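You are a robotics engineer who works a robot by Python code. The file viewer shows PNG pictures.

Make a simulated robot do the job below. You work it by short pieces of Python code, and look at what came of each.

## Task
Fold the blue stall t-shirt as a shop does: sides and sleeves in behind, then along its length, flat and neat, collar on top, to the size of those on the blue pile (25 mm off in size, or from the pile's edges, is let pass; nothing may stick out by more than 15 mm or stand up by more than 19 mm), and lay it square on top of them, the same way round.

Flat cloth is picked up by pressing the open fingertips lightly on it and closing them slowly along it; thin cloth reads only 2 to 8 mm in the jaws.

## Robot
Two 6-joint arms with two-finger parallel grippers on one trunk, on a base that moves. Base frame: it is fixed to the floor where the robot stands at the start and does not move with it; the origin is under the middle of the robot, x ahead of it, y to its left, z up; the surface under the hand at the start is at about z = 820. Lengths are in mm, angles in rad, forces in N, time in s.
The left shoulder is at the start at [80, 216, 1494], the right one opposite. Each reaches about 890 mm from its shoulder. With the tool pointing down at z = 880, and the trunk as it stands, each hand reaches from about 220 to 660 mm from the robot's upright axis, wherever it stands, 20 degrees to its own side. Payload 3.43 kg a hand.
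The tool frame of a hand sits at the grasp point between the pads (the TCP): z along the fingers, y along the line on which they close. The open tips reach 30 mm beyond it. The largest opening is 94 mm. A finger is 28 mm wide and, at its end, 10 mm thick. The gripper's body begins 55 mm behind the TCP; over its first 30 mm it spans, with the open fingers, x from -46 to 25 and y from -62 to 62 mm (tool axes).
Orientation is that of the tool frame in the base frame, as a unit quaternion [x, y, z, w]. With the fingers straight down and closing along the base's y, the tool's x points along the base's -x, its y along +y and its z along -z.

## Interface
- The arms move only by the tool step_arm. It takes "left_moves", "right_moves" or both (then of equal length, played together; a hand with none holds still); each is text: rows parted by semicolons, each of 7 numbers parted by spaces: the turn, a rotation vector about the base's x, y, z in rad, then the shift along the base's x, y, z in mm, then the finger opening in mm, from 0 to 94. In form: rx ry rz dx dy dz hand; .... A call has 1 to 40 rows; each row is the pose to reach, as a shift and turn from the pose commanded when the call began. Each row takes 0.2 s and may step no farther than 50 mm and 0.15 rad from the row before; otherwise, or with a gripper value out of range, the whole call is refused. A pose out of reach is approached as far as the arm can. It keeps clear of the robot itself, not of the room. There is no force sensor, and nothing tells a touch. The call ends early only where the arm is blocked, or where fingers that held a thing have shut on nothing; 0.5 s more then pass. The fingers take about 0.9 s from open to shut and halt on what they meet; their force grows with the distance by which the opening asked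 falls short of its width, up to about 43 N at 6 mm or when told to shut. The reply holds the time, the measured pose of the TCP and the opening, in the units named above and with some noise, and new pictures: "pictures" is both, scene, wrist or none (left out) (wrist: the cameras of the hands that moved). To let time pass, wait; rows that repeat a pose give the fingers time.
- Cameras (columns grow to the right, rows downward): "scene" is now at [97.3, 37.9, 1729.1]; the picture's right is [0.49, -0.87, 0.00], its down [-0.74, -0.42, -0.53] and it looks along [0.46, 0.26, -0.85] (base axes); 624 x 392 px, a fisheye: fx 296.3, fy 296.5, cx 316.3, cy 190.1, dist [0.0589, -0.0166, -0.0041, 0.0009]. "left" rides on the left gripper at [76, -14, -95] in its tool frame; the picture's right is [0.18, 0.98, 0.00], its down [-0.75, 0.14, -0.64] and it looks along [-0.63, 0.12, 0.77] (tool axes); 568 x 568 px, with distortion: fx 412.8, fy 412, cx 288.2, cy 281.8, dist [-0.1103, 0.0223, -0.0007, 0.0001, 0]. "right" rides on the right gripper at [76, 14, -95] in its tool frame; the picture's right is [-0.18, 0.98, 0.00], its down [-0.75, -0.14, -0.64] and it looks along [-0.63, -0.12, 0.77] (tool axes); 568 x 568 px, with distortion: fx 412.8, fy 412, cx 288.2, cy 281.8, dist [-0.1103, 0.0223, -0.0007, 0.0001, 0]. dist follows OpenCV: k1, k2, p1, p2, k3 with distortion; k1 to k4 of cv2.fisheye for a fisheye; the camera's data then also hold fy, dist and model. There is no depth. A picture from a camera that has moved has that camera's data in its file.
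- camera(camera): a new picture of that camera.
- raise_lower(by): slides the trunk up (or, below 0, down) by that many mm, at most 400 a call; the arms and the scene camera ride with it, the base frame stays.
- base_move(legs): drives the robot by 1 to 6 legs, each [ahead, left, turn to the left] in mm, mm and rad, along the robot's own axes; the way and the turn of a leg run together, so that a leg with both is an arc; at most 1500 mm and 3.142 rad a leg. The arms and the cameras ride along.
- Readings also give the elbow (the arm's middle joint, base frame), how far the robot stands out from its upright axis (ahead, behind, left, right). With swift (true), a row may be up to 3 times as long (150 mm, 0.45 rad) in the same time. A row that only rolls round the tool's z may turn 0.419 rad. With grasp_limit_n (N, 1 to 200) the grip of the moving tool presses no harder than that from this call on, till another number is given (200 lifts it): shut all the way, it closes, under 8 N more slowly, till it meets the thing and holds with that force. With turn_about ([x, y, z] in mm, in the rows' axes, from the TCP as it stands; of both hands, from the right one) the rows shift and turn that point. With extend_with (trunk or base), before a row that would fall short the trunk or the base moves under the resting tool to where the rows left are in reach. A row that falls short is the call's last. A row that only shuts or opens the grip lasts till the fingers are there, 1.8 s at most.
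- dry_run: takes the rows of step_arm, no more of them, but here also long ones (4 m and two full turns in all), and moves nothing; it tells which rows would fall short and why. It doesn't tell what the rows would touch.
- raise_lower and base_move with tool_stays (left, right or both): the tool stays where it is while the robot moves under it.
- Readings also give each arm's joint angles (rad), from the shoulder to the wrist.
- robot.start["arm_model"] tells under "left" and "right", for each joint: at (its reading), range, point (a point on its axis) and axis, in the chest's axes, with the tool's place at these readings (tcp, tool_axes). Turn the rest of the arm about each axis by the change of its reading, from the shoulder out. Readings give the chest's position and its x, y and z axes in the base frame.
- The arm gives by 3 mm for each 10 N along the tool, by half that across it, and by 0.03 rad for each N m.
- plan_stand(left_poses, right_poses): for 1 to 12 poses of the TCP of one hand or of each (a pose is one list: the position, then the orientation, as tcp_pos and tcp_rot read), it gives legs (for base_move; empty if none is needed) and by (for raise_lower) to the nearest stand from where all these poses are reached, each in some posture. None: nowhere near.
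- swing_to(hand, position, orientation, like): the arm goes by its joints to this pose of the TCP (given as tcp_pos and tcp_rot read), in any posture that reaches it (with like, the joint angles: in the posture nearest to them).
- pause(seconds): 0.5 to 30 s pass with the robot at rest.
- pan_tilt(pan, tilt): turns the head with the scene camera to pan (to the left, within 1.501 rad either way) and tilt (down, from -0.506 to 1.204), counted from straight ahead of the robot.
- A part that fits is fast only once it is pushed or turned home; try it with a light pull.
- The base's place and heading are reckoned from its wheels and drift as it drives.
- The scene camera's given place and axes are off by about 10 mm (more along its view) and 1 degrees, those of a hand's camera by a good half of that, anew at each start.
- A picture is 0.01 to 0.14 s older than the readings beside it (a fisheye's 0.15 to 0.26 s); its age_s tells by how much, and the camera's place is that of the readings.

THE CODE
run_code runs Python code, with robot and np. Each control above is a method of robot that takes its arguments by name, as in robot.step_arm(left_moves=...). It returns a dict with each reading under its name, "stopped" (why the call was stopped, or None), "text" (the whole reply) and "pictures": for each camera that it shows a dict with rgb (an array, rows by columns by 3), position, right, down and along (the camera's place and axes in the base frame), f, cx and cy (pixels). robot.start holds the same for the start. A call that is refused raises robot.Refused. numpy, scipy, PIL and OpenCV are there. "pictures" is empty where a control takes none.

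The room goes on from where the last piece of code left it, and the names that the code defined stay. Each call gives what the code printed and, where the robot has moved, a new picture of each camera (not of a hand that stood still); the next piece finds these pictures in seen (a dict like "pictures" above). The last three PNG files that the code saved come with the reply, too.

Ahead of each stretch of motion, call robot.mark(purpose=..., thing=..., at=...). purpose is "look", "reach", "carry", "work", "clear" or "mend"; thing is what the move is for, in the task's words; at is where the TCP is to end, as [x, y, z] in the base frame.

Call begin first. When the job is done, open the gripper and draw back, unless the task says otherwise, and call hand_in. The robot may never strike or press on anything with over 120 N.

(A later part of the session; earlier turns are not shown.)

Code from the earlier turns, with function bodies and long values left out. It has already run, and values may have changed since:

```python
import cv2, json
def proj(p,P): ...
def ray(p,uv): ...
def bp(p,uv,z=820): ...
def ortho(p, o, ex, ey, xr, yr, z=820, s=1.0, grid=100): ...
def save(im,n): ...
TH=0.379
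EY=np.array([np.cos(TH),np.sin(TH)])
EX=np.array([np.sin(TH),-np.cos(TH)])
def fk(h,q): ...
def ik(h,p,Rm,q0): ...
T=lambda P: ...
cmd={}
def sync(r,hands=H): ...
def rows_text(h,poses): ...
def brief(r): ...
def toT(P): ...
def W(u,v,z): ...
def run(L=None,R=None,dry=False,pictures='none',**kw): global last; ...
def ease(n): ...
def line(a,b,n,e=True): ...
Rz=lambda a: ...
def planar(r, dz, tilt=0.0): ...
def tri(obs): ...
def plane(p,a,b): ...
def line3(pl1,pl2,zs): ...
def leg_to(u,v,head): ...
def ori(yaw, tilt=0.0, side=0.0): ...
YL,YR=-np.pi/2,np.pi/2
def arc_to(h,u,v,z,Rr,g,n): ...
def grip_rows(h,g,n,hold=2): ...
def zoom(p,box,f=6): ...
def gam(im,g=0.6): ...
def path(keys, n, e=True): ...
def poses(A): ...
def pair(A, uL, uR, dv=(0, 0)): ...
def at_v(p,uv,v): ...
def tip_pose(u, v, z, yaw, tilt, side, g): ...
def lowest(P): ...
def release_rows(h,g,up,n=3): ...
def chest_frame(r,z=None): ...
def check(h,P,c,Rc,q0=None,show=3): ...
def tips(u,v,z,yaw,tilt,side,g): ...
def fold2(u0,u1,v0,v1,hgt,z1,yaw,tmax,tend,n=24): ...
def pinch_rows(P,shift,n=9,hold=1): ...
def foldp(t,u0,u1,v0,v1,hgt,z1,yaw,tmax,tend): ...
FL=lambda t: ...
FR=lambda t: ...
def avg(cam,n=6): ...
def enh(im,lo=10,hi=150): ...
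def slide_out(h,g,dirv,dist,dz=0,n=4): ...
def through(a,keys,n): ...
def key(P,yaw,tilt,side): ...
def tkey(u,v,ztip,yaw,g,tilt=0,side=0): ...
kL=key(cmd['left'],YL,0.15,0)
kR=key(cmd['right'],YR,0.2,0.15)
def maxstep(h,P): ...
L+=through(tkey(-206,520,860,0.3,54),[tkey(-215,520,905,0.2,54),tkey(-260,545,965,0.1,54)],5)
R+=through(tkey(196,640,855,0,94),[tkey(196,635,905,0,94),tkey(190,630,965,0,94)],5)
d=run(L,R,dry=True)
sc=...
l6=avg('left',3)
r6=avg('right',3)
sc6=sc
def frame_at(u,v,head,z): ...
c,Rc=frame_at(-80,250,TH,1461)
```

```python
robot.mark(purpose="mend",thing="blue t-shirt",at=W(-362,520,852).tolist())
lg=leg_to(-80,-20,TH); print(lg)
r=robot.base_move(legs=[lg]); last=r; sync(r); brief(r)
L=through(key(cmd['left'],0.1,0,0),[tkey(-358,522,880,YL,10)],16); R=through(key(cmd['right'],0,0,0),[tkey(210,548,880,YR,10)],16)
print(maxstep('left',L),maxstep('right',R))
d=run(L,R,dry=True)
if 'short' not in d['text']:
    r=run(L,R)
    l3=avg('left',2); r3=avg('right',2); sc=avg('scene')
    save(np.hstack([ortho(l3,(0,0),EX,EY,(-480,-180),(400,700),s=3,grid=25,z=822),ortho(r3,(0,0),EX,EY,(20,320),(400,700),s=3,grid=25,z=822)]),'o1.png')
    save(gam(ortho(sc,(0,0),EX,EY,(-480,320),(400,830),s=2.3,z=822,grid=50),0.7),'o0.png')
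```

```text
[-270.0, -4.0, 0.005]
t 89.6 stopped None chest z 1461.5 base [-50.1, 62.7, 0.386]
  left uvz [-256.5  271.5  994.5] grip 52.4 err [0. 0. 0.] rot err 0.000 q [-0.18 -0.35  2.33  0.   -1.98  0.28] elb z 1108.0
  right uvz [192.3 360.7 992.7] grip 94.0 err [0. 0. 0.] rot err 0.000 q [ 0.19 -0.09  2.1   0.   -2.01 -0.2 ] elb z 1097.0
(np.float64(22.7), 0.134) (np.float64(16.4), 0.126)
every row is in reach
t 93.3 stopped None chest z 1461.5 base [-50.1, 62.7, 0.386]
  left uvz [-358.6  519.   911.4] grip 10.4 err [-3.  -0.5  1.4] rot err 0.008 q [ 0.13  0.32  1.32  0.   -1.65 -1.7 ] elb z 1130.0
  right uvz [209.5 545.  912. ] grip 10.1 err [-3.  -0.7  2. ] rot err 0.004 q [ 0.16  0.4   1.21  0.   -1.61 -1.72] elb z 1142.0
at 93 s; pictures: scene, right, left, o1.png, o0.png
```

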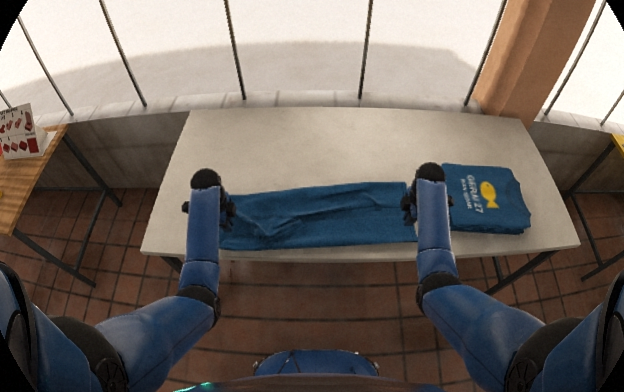

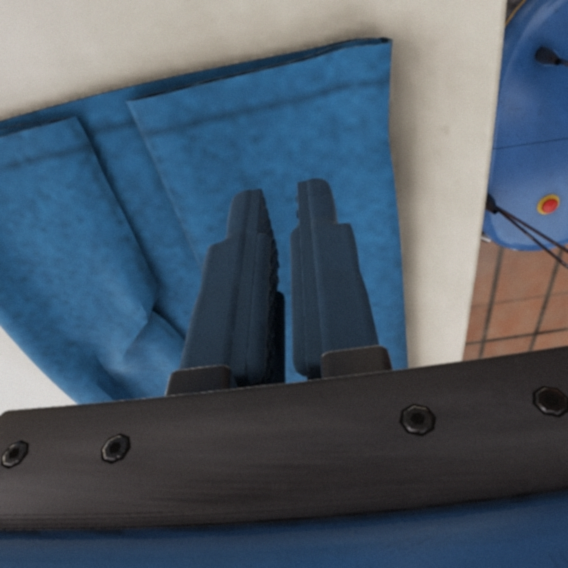

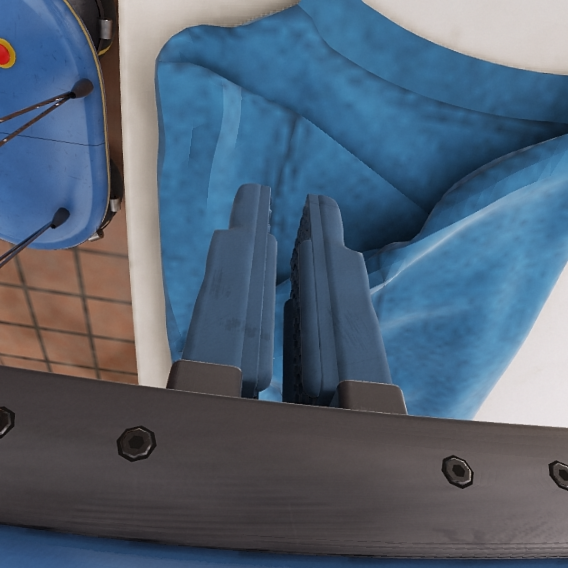

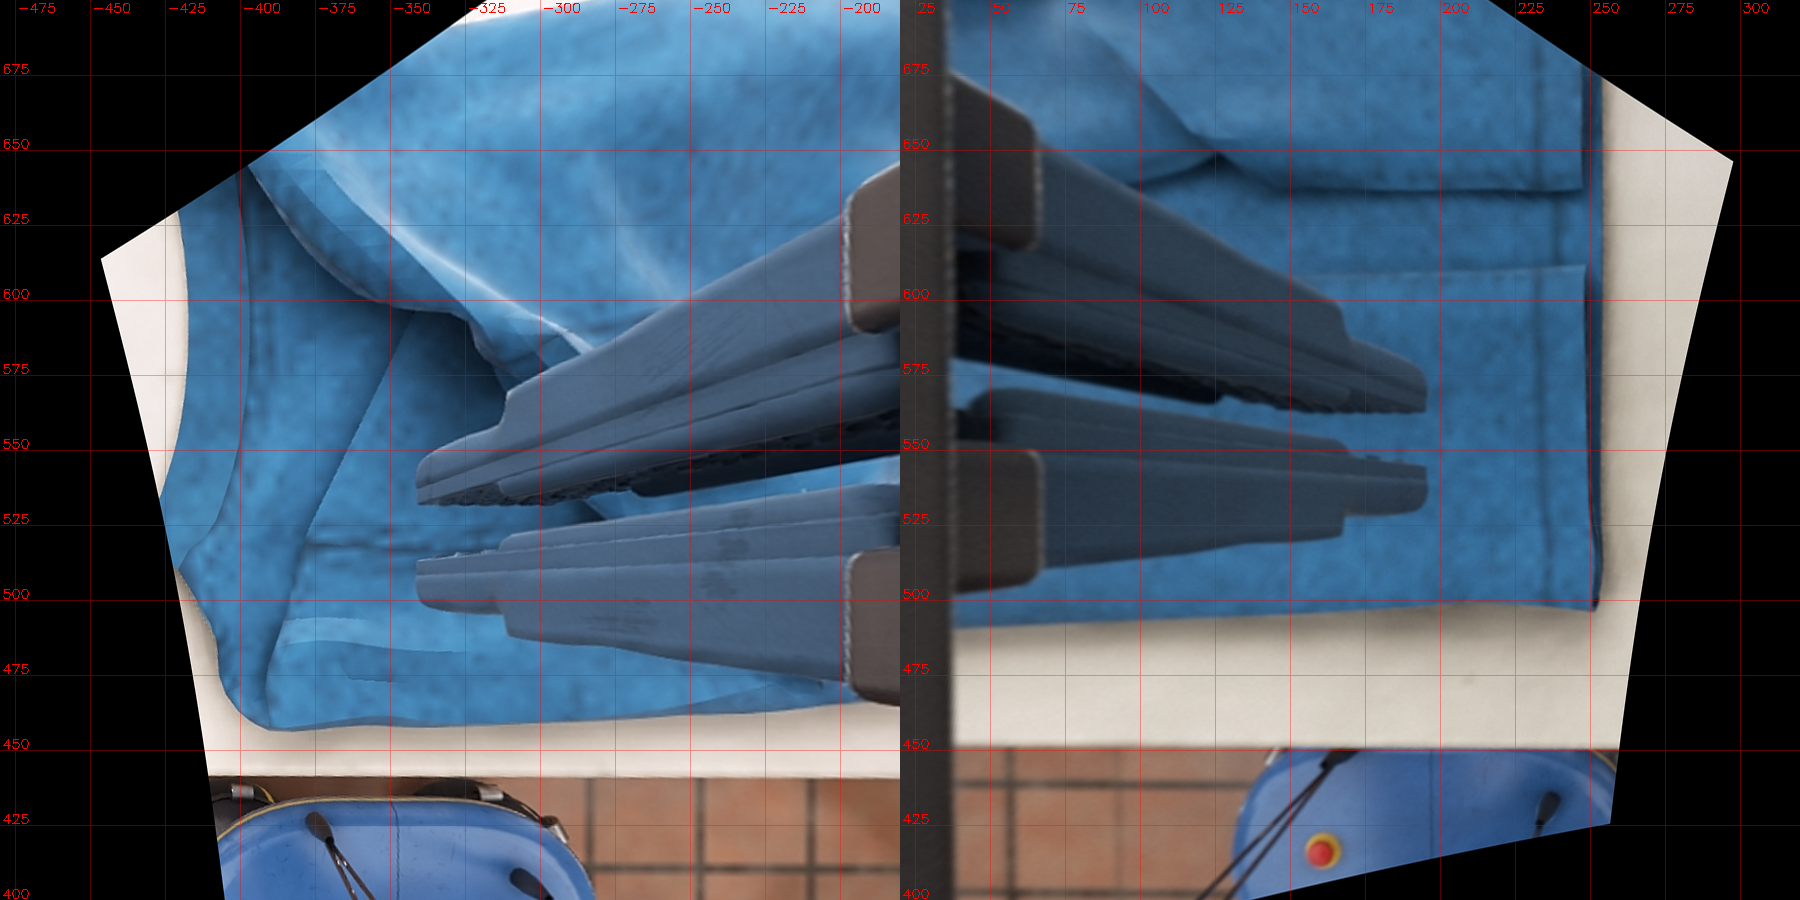

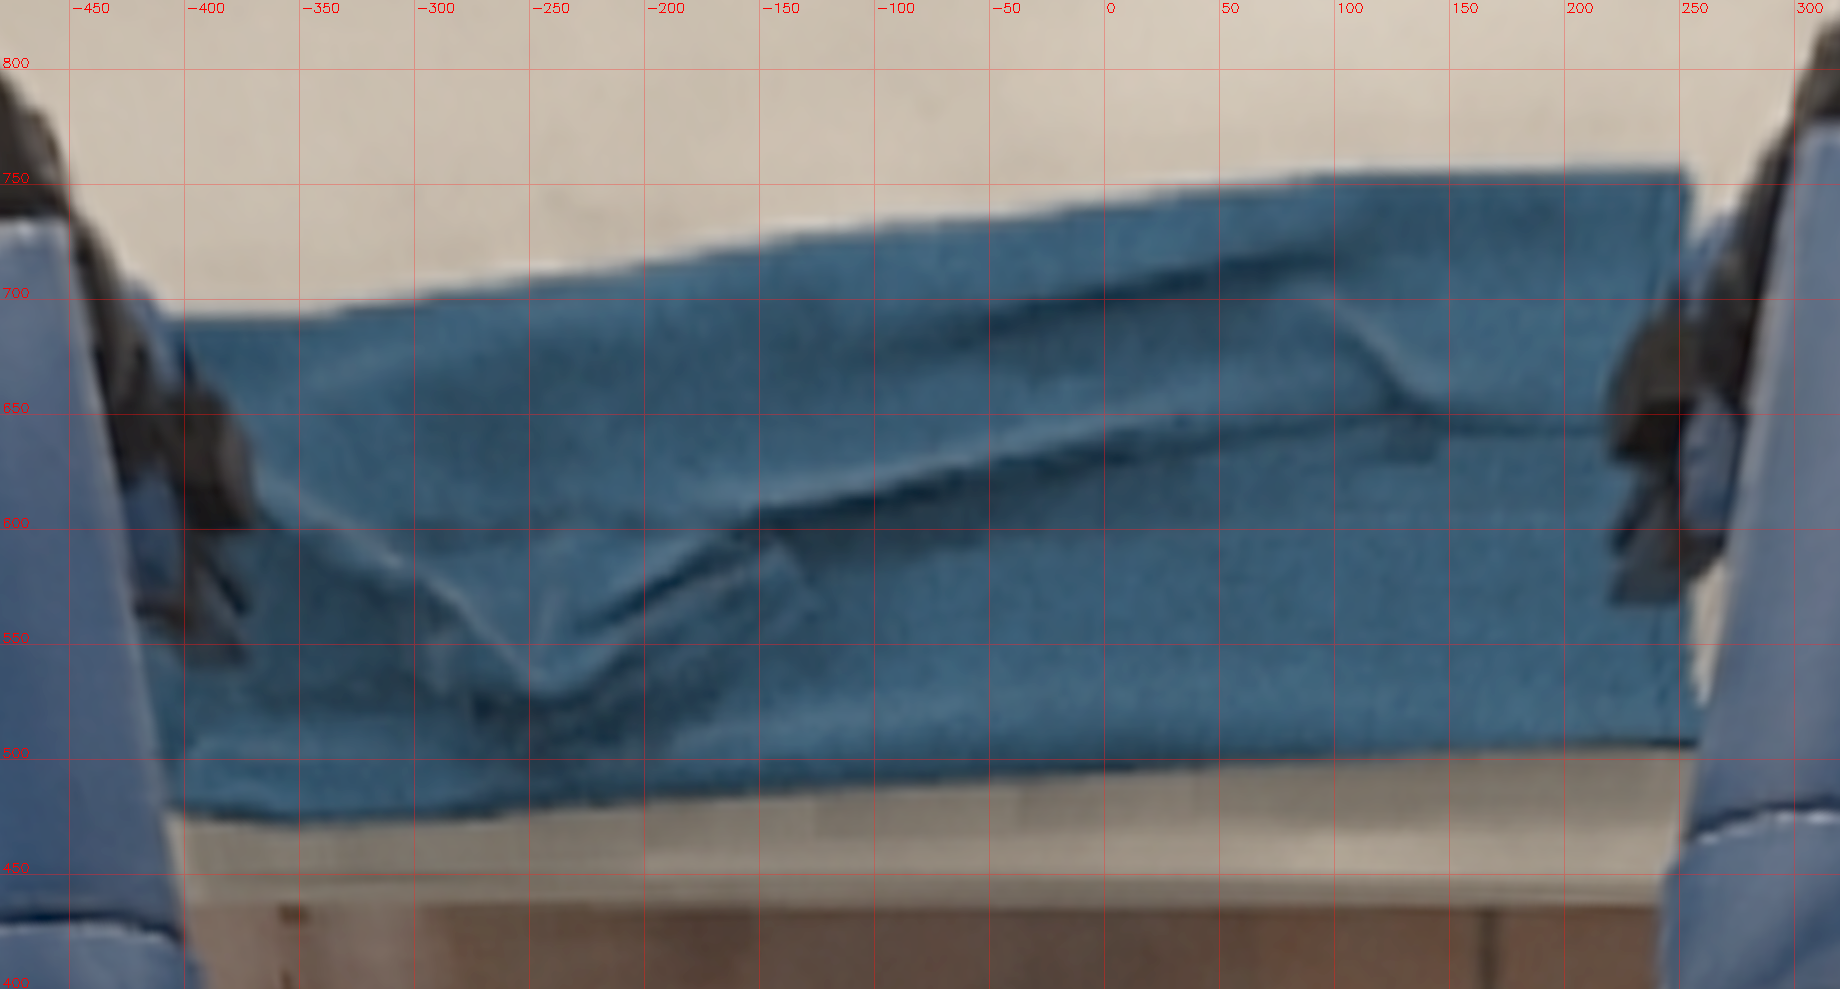

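```python
sync(last)
L=through(key(cmd['left'],YL,0,0),[(-360,519,852,YL,0,0,10)],5); R=through(key(cmd['right'],YR,0,0),[(210,545,852,YR,0,0,10)],5)
L+=through((-360,519,852,YL,0,0,10),[(-361,473,852,YL,0,0,10)],8); R+=through((210,545,852,YR,0,0,10),[(211,469,852,YR,0,0,10)],8)
TG,SG=0.85,0.12
pL=tips(-380,395,850,YL,TG,-SG,60); pR=tips(230,399,850,YR,TG,SG,60)
L+=through((-361,473,852,YL,0,0,10),[(-361,472,880,YL,0.05,0,12),(-370,430,895,YL,0.45,-0.06,40),key(pL,YL,TG,-SG)],11)
R+=through((211,469,852,YR,0,0,10),[(211,468,880,YR,0.05,0,12),(220,430,895,YR,0.45,0.06,40),key(pR,YR,TG,SG)],11)
print(maxstep('left',L),maxstep('right',R))
d=run(L,R,dry=True)
if 'short' not in d['text']:
    r=run(L,R)
    sc=avg('scene')
    save(gam(ortho(sc,(0,0),EX,EY,(-480,320),(370,800),s=2.3,z=824,grid=50),0.7),'o0.png')
```

```text
(np.float64(15.5), 0.129) (np.float64(15.3), 0.13)
right hand would fall short: row 24 (row 24: the arm would meet the robot's body; short by 4.0 mm and 0.017 rad; the last pose is in reach with the trunk moved by -250.0 mm; with extend_with the robot looks for a place from which the rows are in reach)
at 93 s; pictures: scene
```

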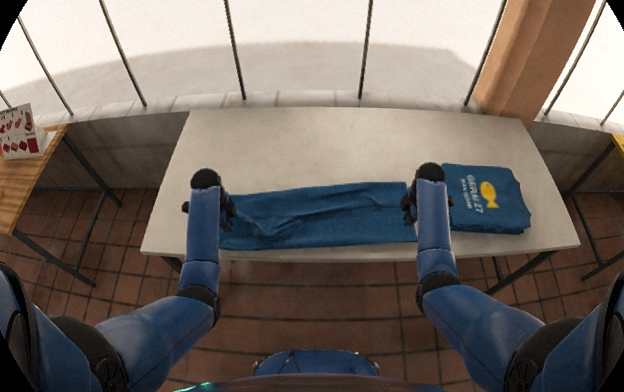

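```python
c,Rc=chest_frame(last)
for tl,sd in ((0.85,0.12),(0.85,0.2),(0.8,0.18),(0.75,0.18)):
    print(tl,sd)
    check('right',[tips(230,403,850,YR,tl,sd,60),tips(230,410,828,YR,tl,sd,60),tips(230,443,827,YR,tl,sd,60)],c,Rc,q0=np.array([0.3,-0.3,1.6,0.5,-0.5,-2.2]),show=1)
    run(None,[tips(230,420,860,YR,tl,sd,60),tips(230,410,828,YR,tl,sd,60),tips(230,443,827,YR,tl,sd,60)],dry=True)
```

```text
0.85 0.12
right 0 [ 0.37 -0.43  1.75  0.33 -0.5  -2.1 ] err 0 elbow [ -29. -174. 1116.]
right 1 [ 0.36 -0.39  1.65  0.34 -0.44 -2.12] err 0 elbow [ -16. -180. 1112.]
right 2 [ 0.31 -0.31  1.59  0.25 -0.45 -1.99] err 0 elbow [   9. -193. 1105.]
every row is in reach
0.85 0.2
right 0 [ 0.27 -0.43  1.75  0.   -0.45 -1.75] err 0 elbow [ -35. -184. 1117.]
right 1 [ 0.26 -0.39  1.65 -0.02 -0.39 -1.72] err 0 elbow [ -21. -189. 1113.]
right 2 [ 0.22 -0.31  1.59 -0.09 -0.42 -1.63] err 0 elbow [   6. -199. 1105.]
every row is in reach
0.8 0.18
right 0 [ 0.28 -0.42  1.77  0.04 -0.54 -1.8 ] err 0 elbow [ -30. -184. 1116.]
right 1 [ 0.27 -0.38  1.68  0.03 -0.48 -1.78] err 0 elbow [ -17. -188. 1112.]
right 2 [ 0.24 -0.3   1.61 -0.03 -0.5  -1.7 ] err 0 elbow [  10. -199. 1104.]
every row is in reach
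0.75 0.18
right 0 [ 0.27 -0.41  1.79  0.01 -0.62 -1.77] err 0 elbow [ -26. -186. 1114.]
right 1 [ 0.26 -0.37  1.7  -0.   -0.56 -1.75] err 0 elbow [ -14. -191. 1110.]
right 2 [ 0.23 -0.29  1.63 -0.05 -0.58 -1.69] err 0 elbow [  15. -201. 1104.]
every row is in reach
at 93 s; pictures: scene
```

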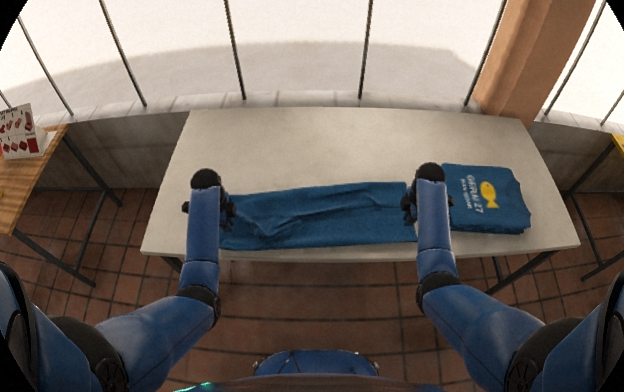

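```python
TG,SG=0.88,0.15
L=through(key(cmd['left'],YL,0,0),[(-360,519,852,YL,0,0,10)],5); R=through(key(cmd['right'],YR,0,0),[(210,545,852,YR,0,0,10)],5)
L+=through((-360,519,852,YL,0,0,10),[(-361,473,852,YL,0,0,10)],8); R+=through((210,545,852,YR,0,0,10),[(211,469,852,YR,0,0,10)],8)
pL=tips(-380,406,852,YL,TG,-SG,60); pR=tips(230,410,852,YR,TG,SG,60)
L+=through((-361,473,852,YL,0,0,10),[(-361,472,880,YL,0.05,0,12),(-370,432,897,YL,0.45,-0.08,40),key(pL,YL,TG,-SG)],11)
R+=through((211,469,852,YR,0,0,10),[(211,468,880,YR,0.05,0,12),(220,432,897,YR,0.45,0.08,40),key(pR,YR,TG,SG)],11)
print(maxstep('left',L),maxstep('right',R))
d=run(L,R,dry=True)
if 'short' not in d['text']:
    r=run(L,R)
    sc=avg('scene')
    save(gam(ortho(sc,(0,0),EX,EY,(-480,320),(370,800),s=2.3,z=824,grid=50),0.7),'o0.png')
```

```text
(np.float64(15.3), 0.13) (np.float64(15.3), 0.131)
every row is in reach
t 98.6 stopped None chest z 1461.5 base [-50.1, 62.7, 0.386]
  left uvz [-375.6  382.6  871.2] grip 58.3 err [-0.5 -0.1  0.3] rot err 0.007 q [ 0.27 -0.43  1.74  0.16 -0.43 -1.9 ] elb z 1117.0
  right uvz [225.4 386.2 870.5] grip 58.3 err [-0.9 -0.2 -0.4] rot err 0.004 q [ 0.33 -0.42  1.74  0.24 -0.44 -2.  ] elb z 1116.0
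at 99 s; pictures: scene, right, left, o0.png
```

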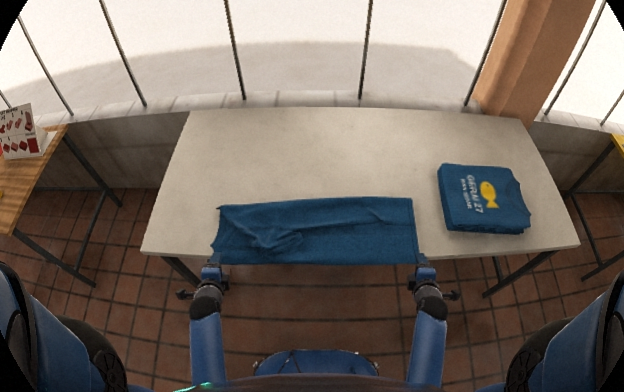

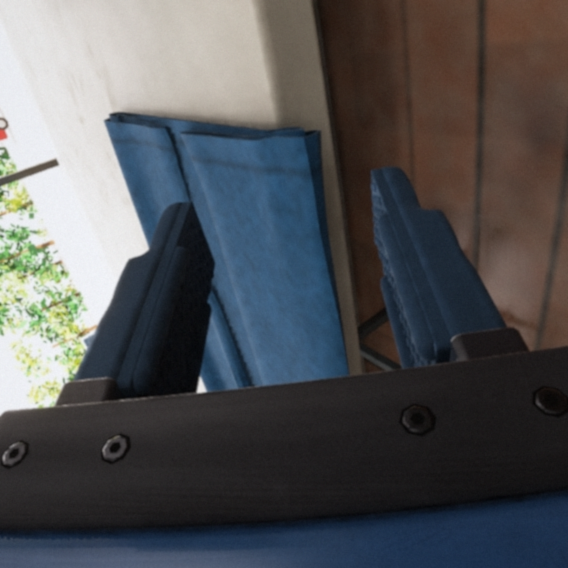

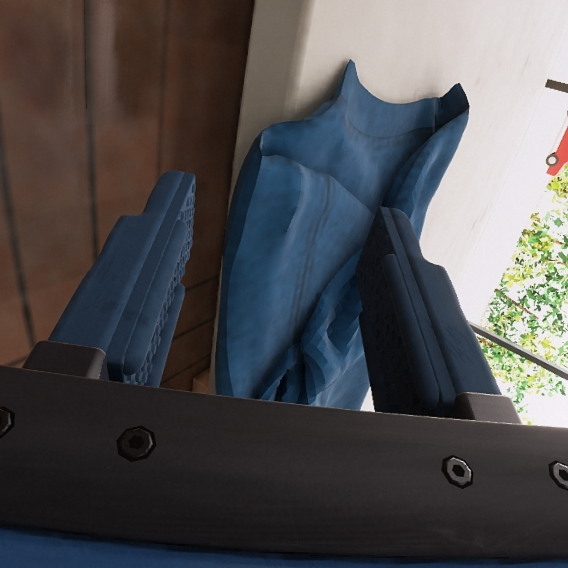

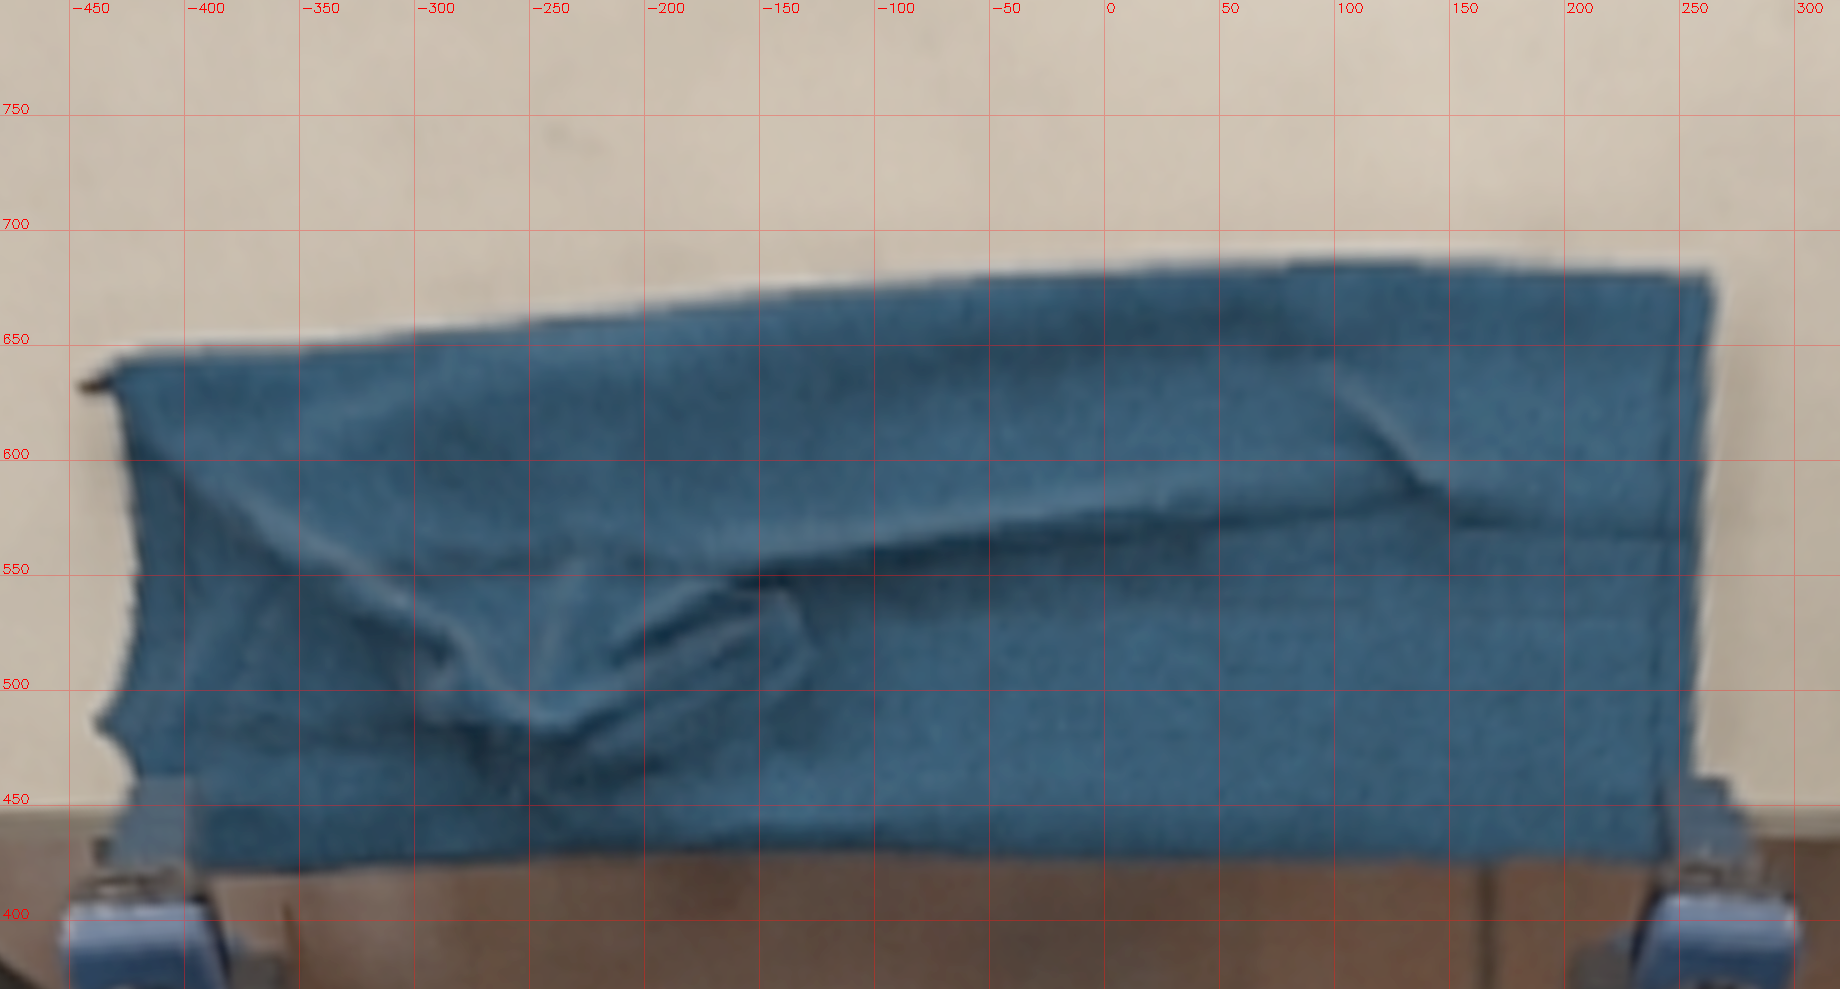

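```python
l7=avg('left',2); r7=avg('right',2)
def at_u(p,uv,u):
    d=ray(p,[uv])[0]; t=(u-p['position'][:2]@EX)/(d[:2]@EX); X=p['position']+t*d; return np.r_[toT(X),X[2]].round(1)
print('R corner',at_u(r7,(320,131),252),at_u(r7,(305,132),250), 'edge top',toT(bp(r7,[(262,20),(270,80)],820.5)))
print('L corner',at_u(l7,(261,150),-398),at_u(l7,(262,135),-402),'edge top',toT(bp(l7,[(305,20),(293,80)],820.5)))
print('L fold',at_u(l7,(230,210),-370),at_u(l7,(230,210),-380))
def drawpts(p,P,f=1):
    im=np.ascontiguousarray(p['rgb'].copy())
    for uv in proj(p,np.array(P)): cv2.circle(im,tuple(int(round(x)) for x in uv),1,(255,0,0),-1)
    return im
a=drawpts(l7,[W(u,444,820.5) for u in range(-480,-200,10)]); b=drawpts(r7,[W(u,448,820.5) for u in range(50,330,10)])
save(gam(np.hstack([cv2.resize(a[:400,130:480],None,fx=2.6,fy=2.6,interpolation=cv2.INTER_CUBIC),cv2.resize(b[:400,90:440],None,fx=2.6,fy=2.6,interpolation=cv2.INTER_CUBIC)]),0.7),'c.png')
```

```text
R corner [252.  427.8 816.4] [250.  442.1 812.8] edge top [[295.81837273 447.07609174]
 [273.42181255 449.58329503]]
L corner [-398.   418.   825.8] [-402.   424.3  820.1] edge top [[-446.0971682   438.89037971]
 [-423.77430344  437.96593781]]
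L fold [-370.   414.6  816.7] [-380.   396.4  833.3]
at 99 s; pictures: c.png
```

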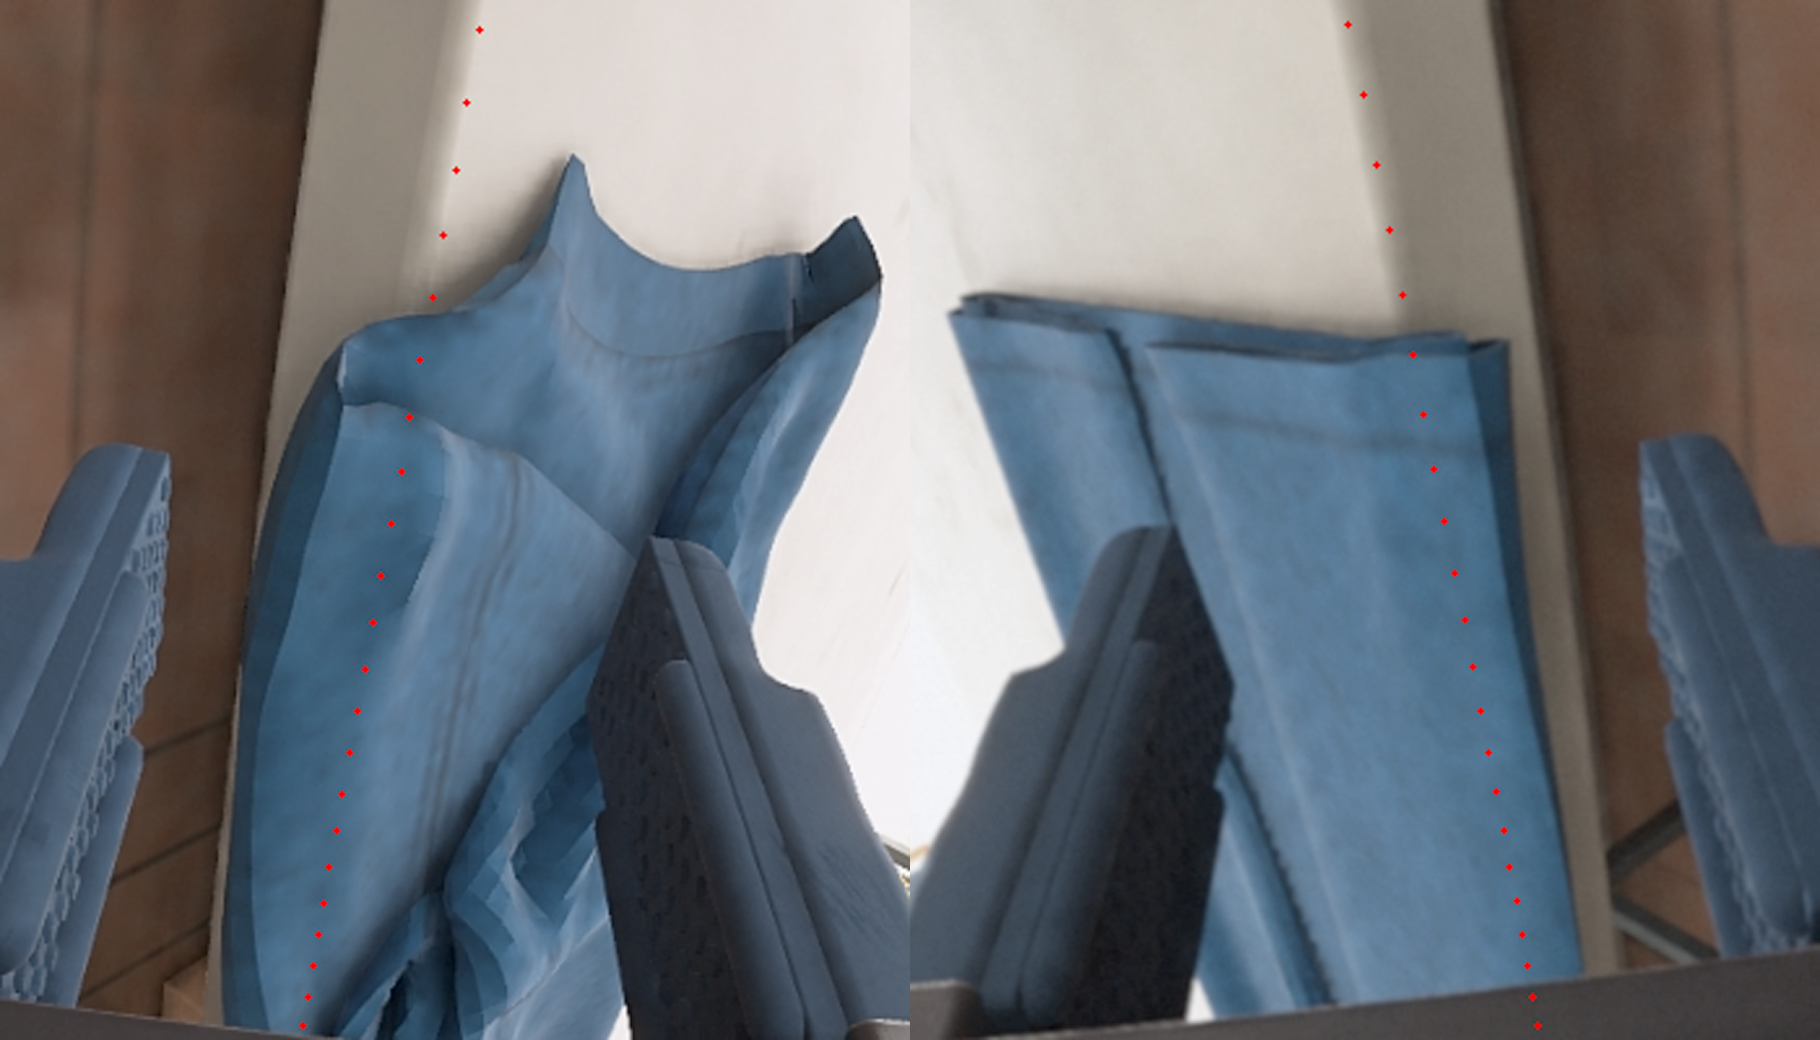

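```python
def tipkeys(ks,yaw,n,e=True):
    A=path([(u,v,z,yaw,t,s,g) for u,v,z,t,s,g in ks],n,e); return [tips(a[0],a[1],a[2],a[3],a[4],a[5],float(np.clip(a[6],0,94))) for a in A]
L=tipkeys([(-380,406,852,TG,-SG,60),(-380,413,829,TG,-SG,60),(-380,437,825.5,TG,-SG,58)],YL,7)
R=tipkeys([(230,410,852,TG,SG,60),(230,418,829,TG,SG,60),(231,442,825.5,TG,SG,58)],YR,7)
for g in (30,0,0):
    L.append((L[-1][0],L[-1][1],g)); R.append((R[-1][0],R[-1][1],g))
d=run(L,R,dry=True)
if 'short' not in d['text']:
    robot.mark(purpose="mend",thing="first fold of the blue t-shirt",at=L[-1][0].tolist())
    r=run(L,R)
    l3=avg('left',2); r3=avg('right',2)
    save(gam(np.hstack([zoom(r3,(190,120,350,280),5),zoom(l3,(210,110,370,270),5)])),'c.png')
```

```text
every row is in reach
t 102.4 stopped None chest z 1461.5 base [-50.1, 62.7, 0.386]
  left uvz [-375.2  414.5  845.4] grip 3.8 err [ 0.5 -0.2  1. ] rot err 0.012 q [ 0.23 -0.33  1.58  0.1  -0.35 -1.81] elb z 1107.0
  right uvz [227.1 419.7 846.1] grip 4.1 err [ 0.7 -0.3  1.7] rot err 0.010 q [ 0.29 -0.31  1.58  0.19 -0.37 -1.93] elb z 1106.0
at 102 s; pictures: scene, right, left, c.png
```

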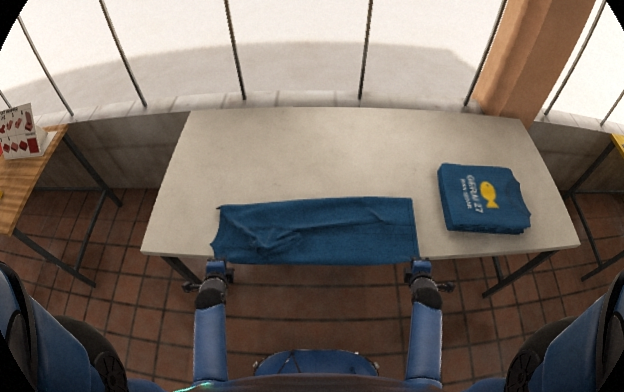

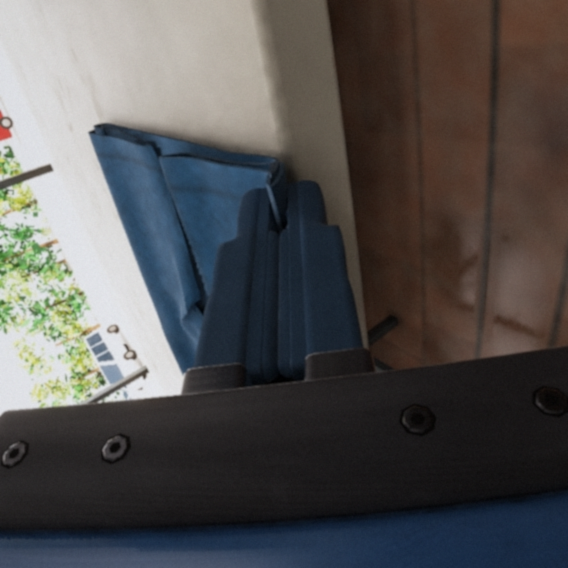

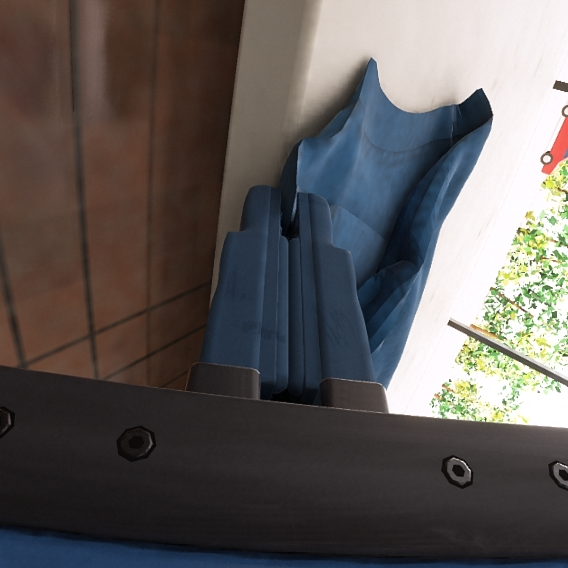

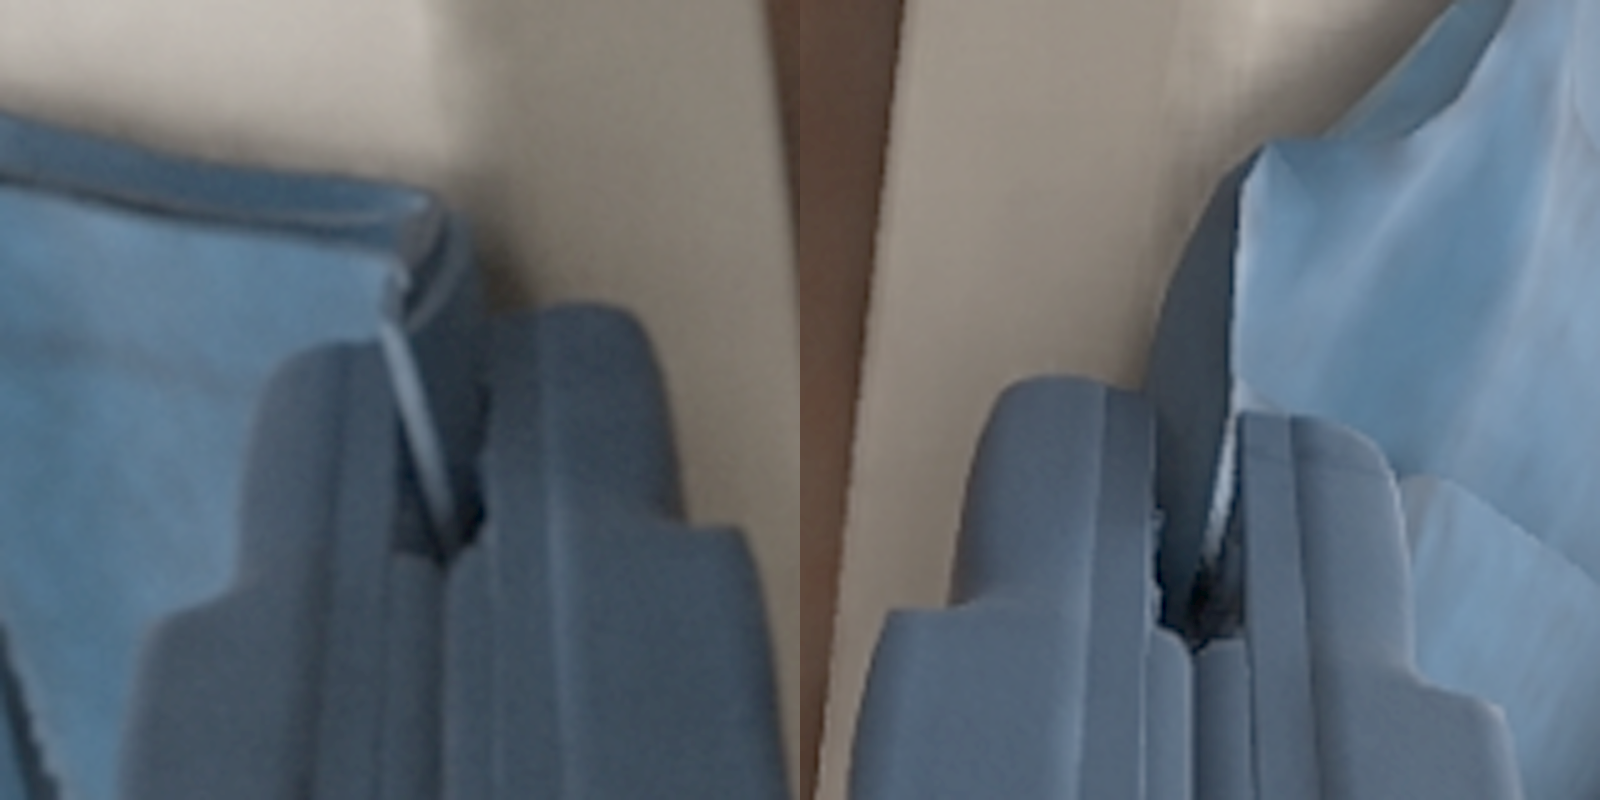

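```python
UL,UR=-381.5,232.5
ks=[(437,826,TG),(445,870,TG),(480,970,TG),(555,1130,0.9),(650,1275,1.0),(730,1350,1.0),(778,1365,0.95)]
L=tipkeys([(-380 if i==0 else UL,v,z,t,-SG,0) for i,(v,z,t) in enumerate(ks)],YL,32)
R=tipkeys([(231 if i==0 else UR,v+(5 if i<2 else 0),z,t,SG,0) for i,(v,z,t) in enumerate(ks)],YR,32)
print(maxstep('left',L),maxstep('right',R))
d=run(L,R,dry=True)
if 'short' not in d['text']:
    robot.mark(purpose="mend",thing="blue t-shirt",at=L[-1][0].tolist())
    r=run(L,R)
    sc=avg('scene')
    save(gam(zoom(sc,(160,20,470,230),5),0.6),'c.png')
```

```text
(np.float64(26.5), 0.02) (np.float64(26.5), 0.02)
every row is in reach
t 109.7 stopped None chest z 1461.5 base [-50.1, 62.7, 0.386]
  left uvz [-377.1  753.7 1381.5] grip 3.8 err [-0.2  0.  -0.8] rot err 0.009 q [ 0.09  0.92  1.56 -0.06 -1.52 -1.63] elb z 1271.0
  right uvz [ 228.3  753.9 1381.6] grip 4.0 err [ 0.2 -0.3 -0.7] rot err 0.009 q [ 0.12  0.92  1.57 -0.05 -1.52 -1.64] elb z 1271.0
at 110 s; pictures: scene, right, left, c.png
```

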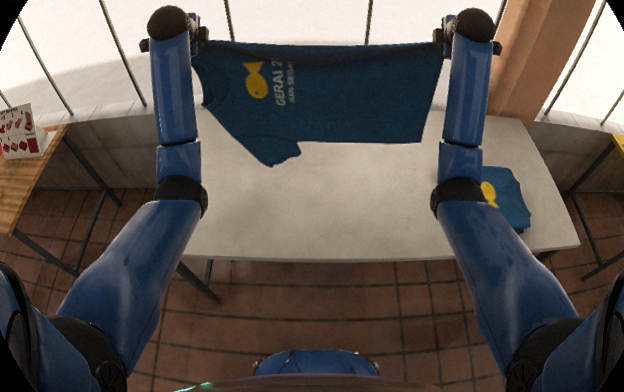

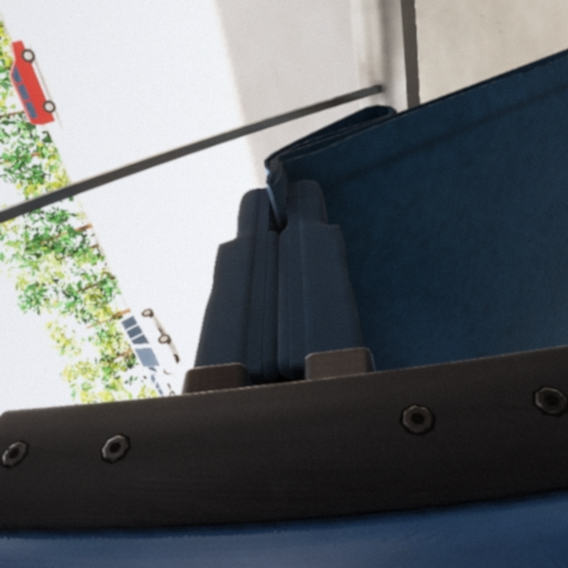

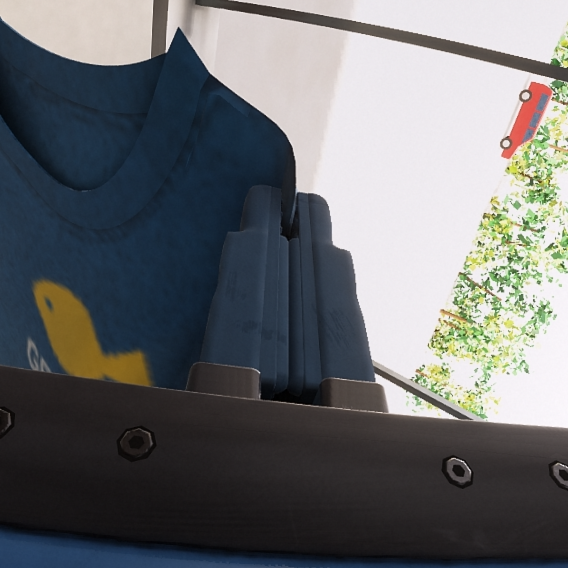

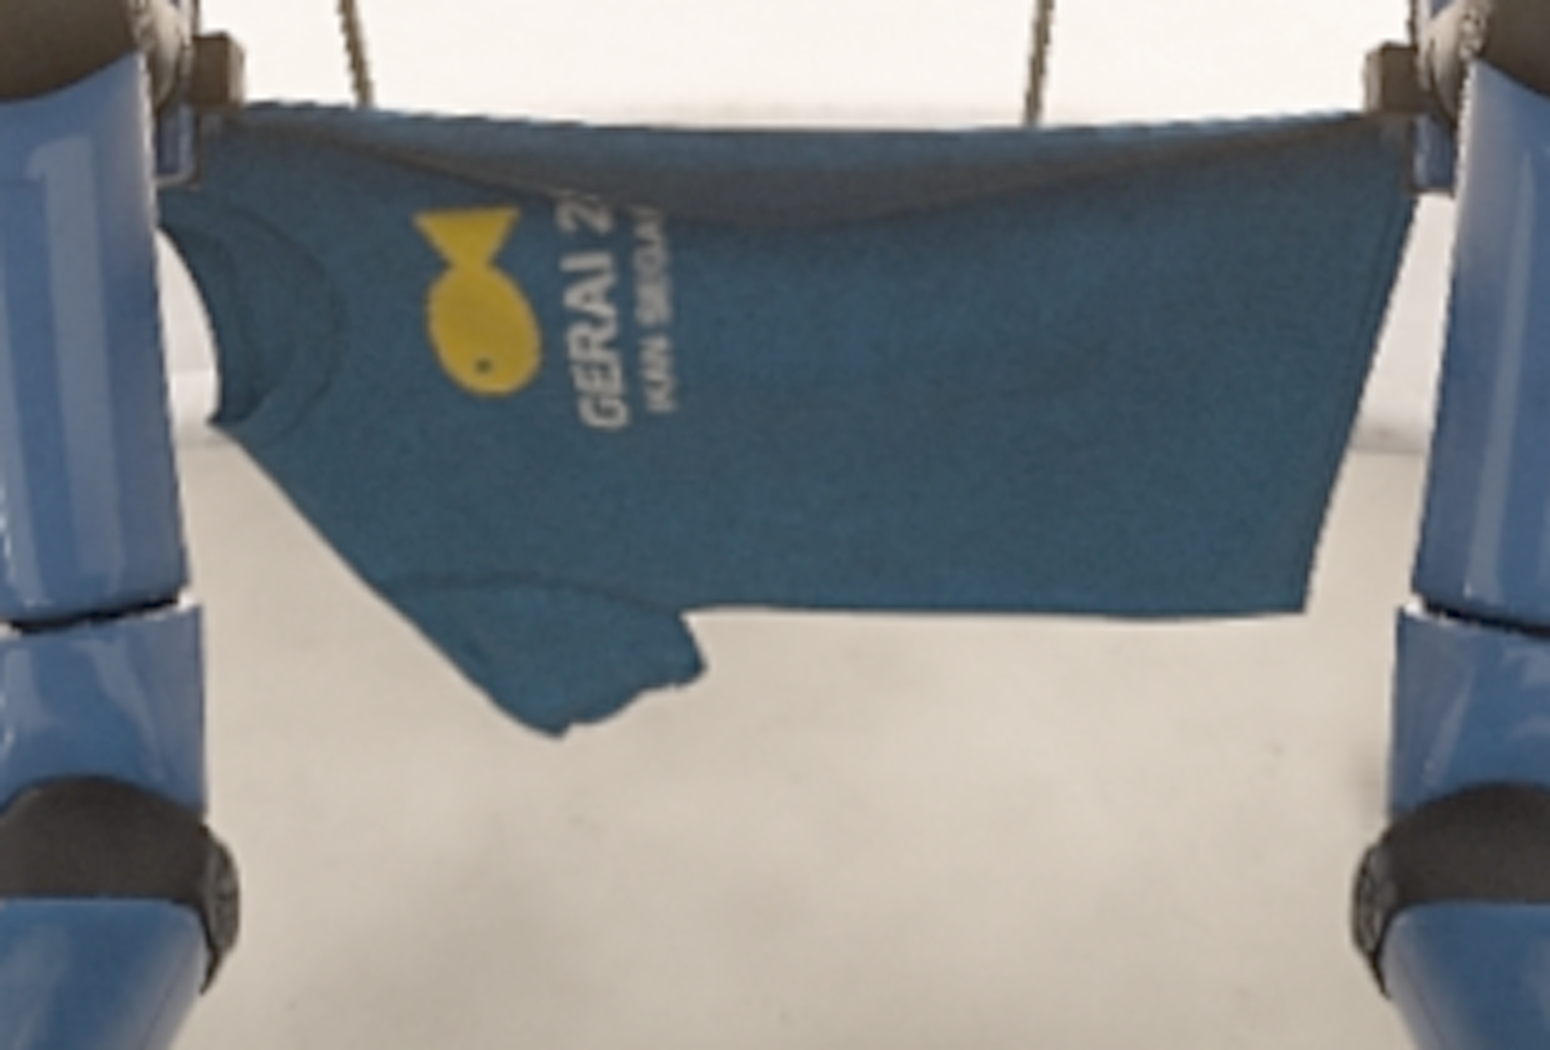

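```python
for v in (760,780,800): print(v,'tip',at_v(sc,(271,167),v),'hem corner',at_v(sc,(420.5,142),v),'armpit',at_v(sc,(297,142),v),'mid edge',at_v(sc,(360,142),v),'top mid',at_v(sc,(320,45),v),'collar',at_v(sc,(202,104),v))
def vplane(p,v,ur,zr,s=2):
    us=np.arange(ur[0],ur[1],1/s); zs=np.arange(zr[1],zr[0],-1/s); U,Z=np.meshgrid(us,zs)
    P=np.stack([U*EX[0]+v*EY[0],U*EX[1]+v*EY[1],Z],-1); uv=proj(p,P).astype(np.float32)
    im=np.ascontiguousarray(gam(cv2.remap(p['rgb'],uv[...,0],uv[...,1],cv2.INTER_CUBIC),0.65))
    for z in range(int(np.ceil(zr[0]/50)*50),zr[1],50): cv2.line(im,(0,int((zr[1]-z)*s)),(40,int((zr[1]-z)*s)),(255,0,0),1); cv2.putText(im,str(z),(42,int((zr[1]-z)*s)+4),0,0.5,(255,0,0),1)
    return im
save(vplane(sc,780,(-480,320),(800,1420)),'c.png')
```

```text
760 tip [-245.  760.  898.] hem corner [ 258.  760. 1034.] armpit [-146.  760. 1024.] mid edge [  56.  760. 1026.] top mid [ -75.  760. 1362.] collar [-418.  760. 1189.]
780 tip [-250.  780.  875.] hem corner [ 268.  780. 1014.] armpit [-148.  780. 1003.] mid edge [  60.  780. 1006.] top mid [ -75.  780. 1351.] collar [-428.  780. 1173.]
800 tip [-255.  800.  851.] hem corner [278. 800. 994.] armpit [-150.  800.  983.] mid edge [ 64. 800. 986.] top mid [ -75.  800. 1341.] collar [-438.  800. 1158.]
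at 110 s; pictures: c.png
```

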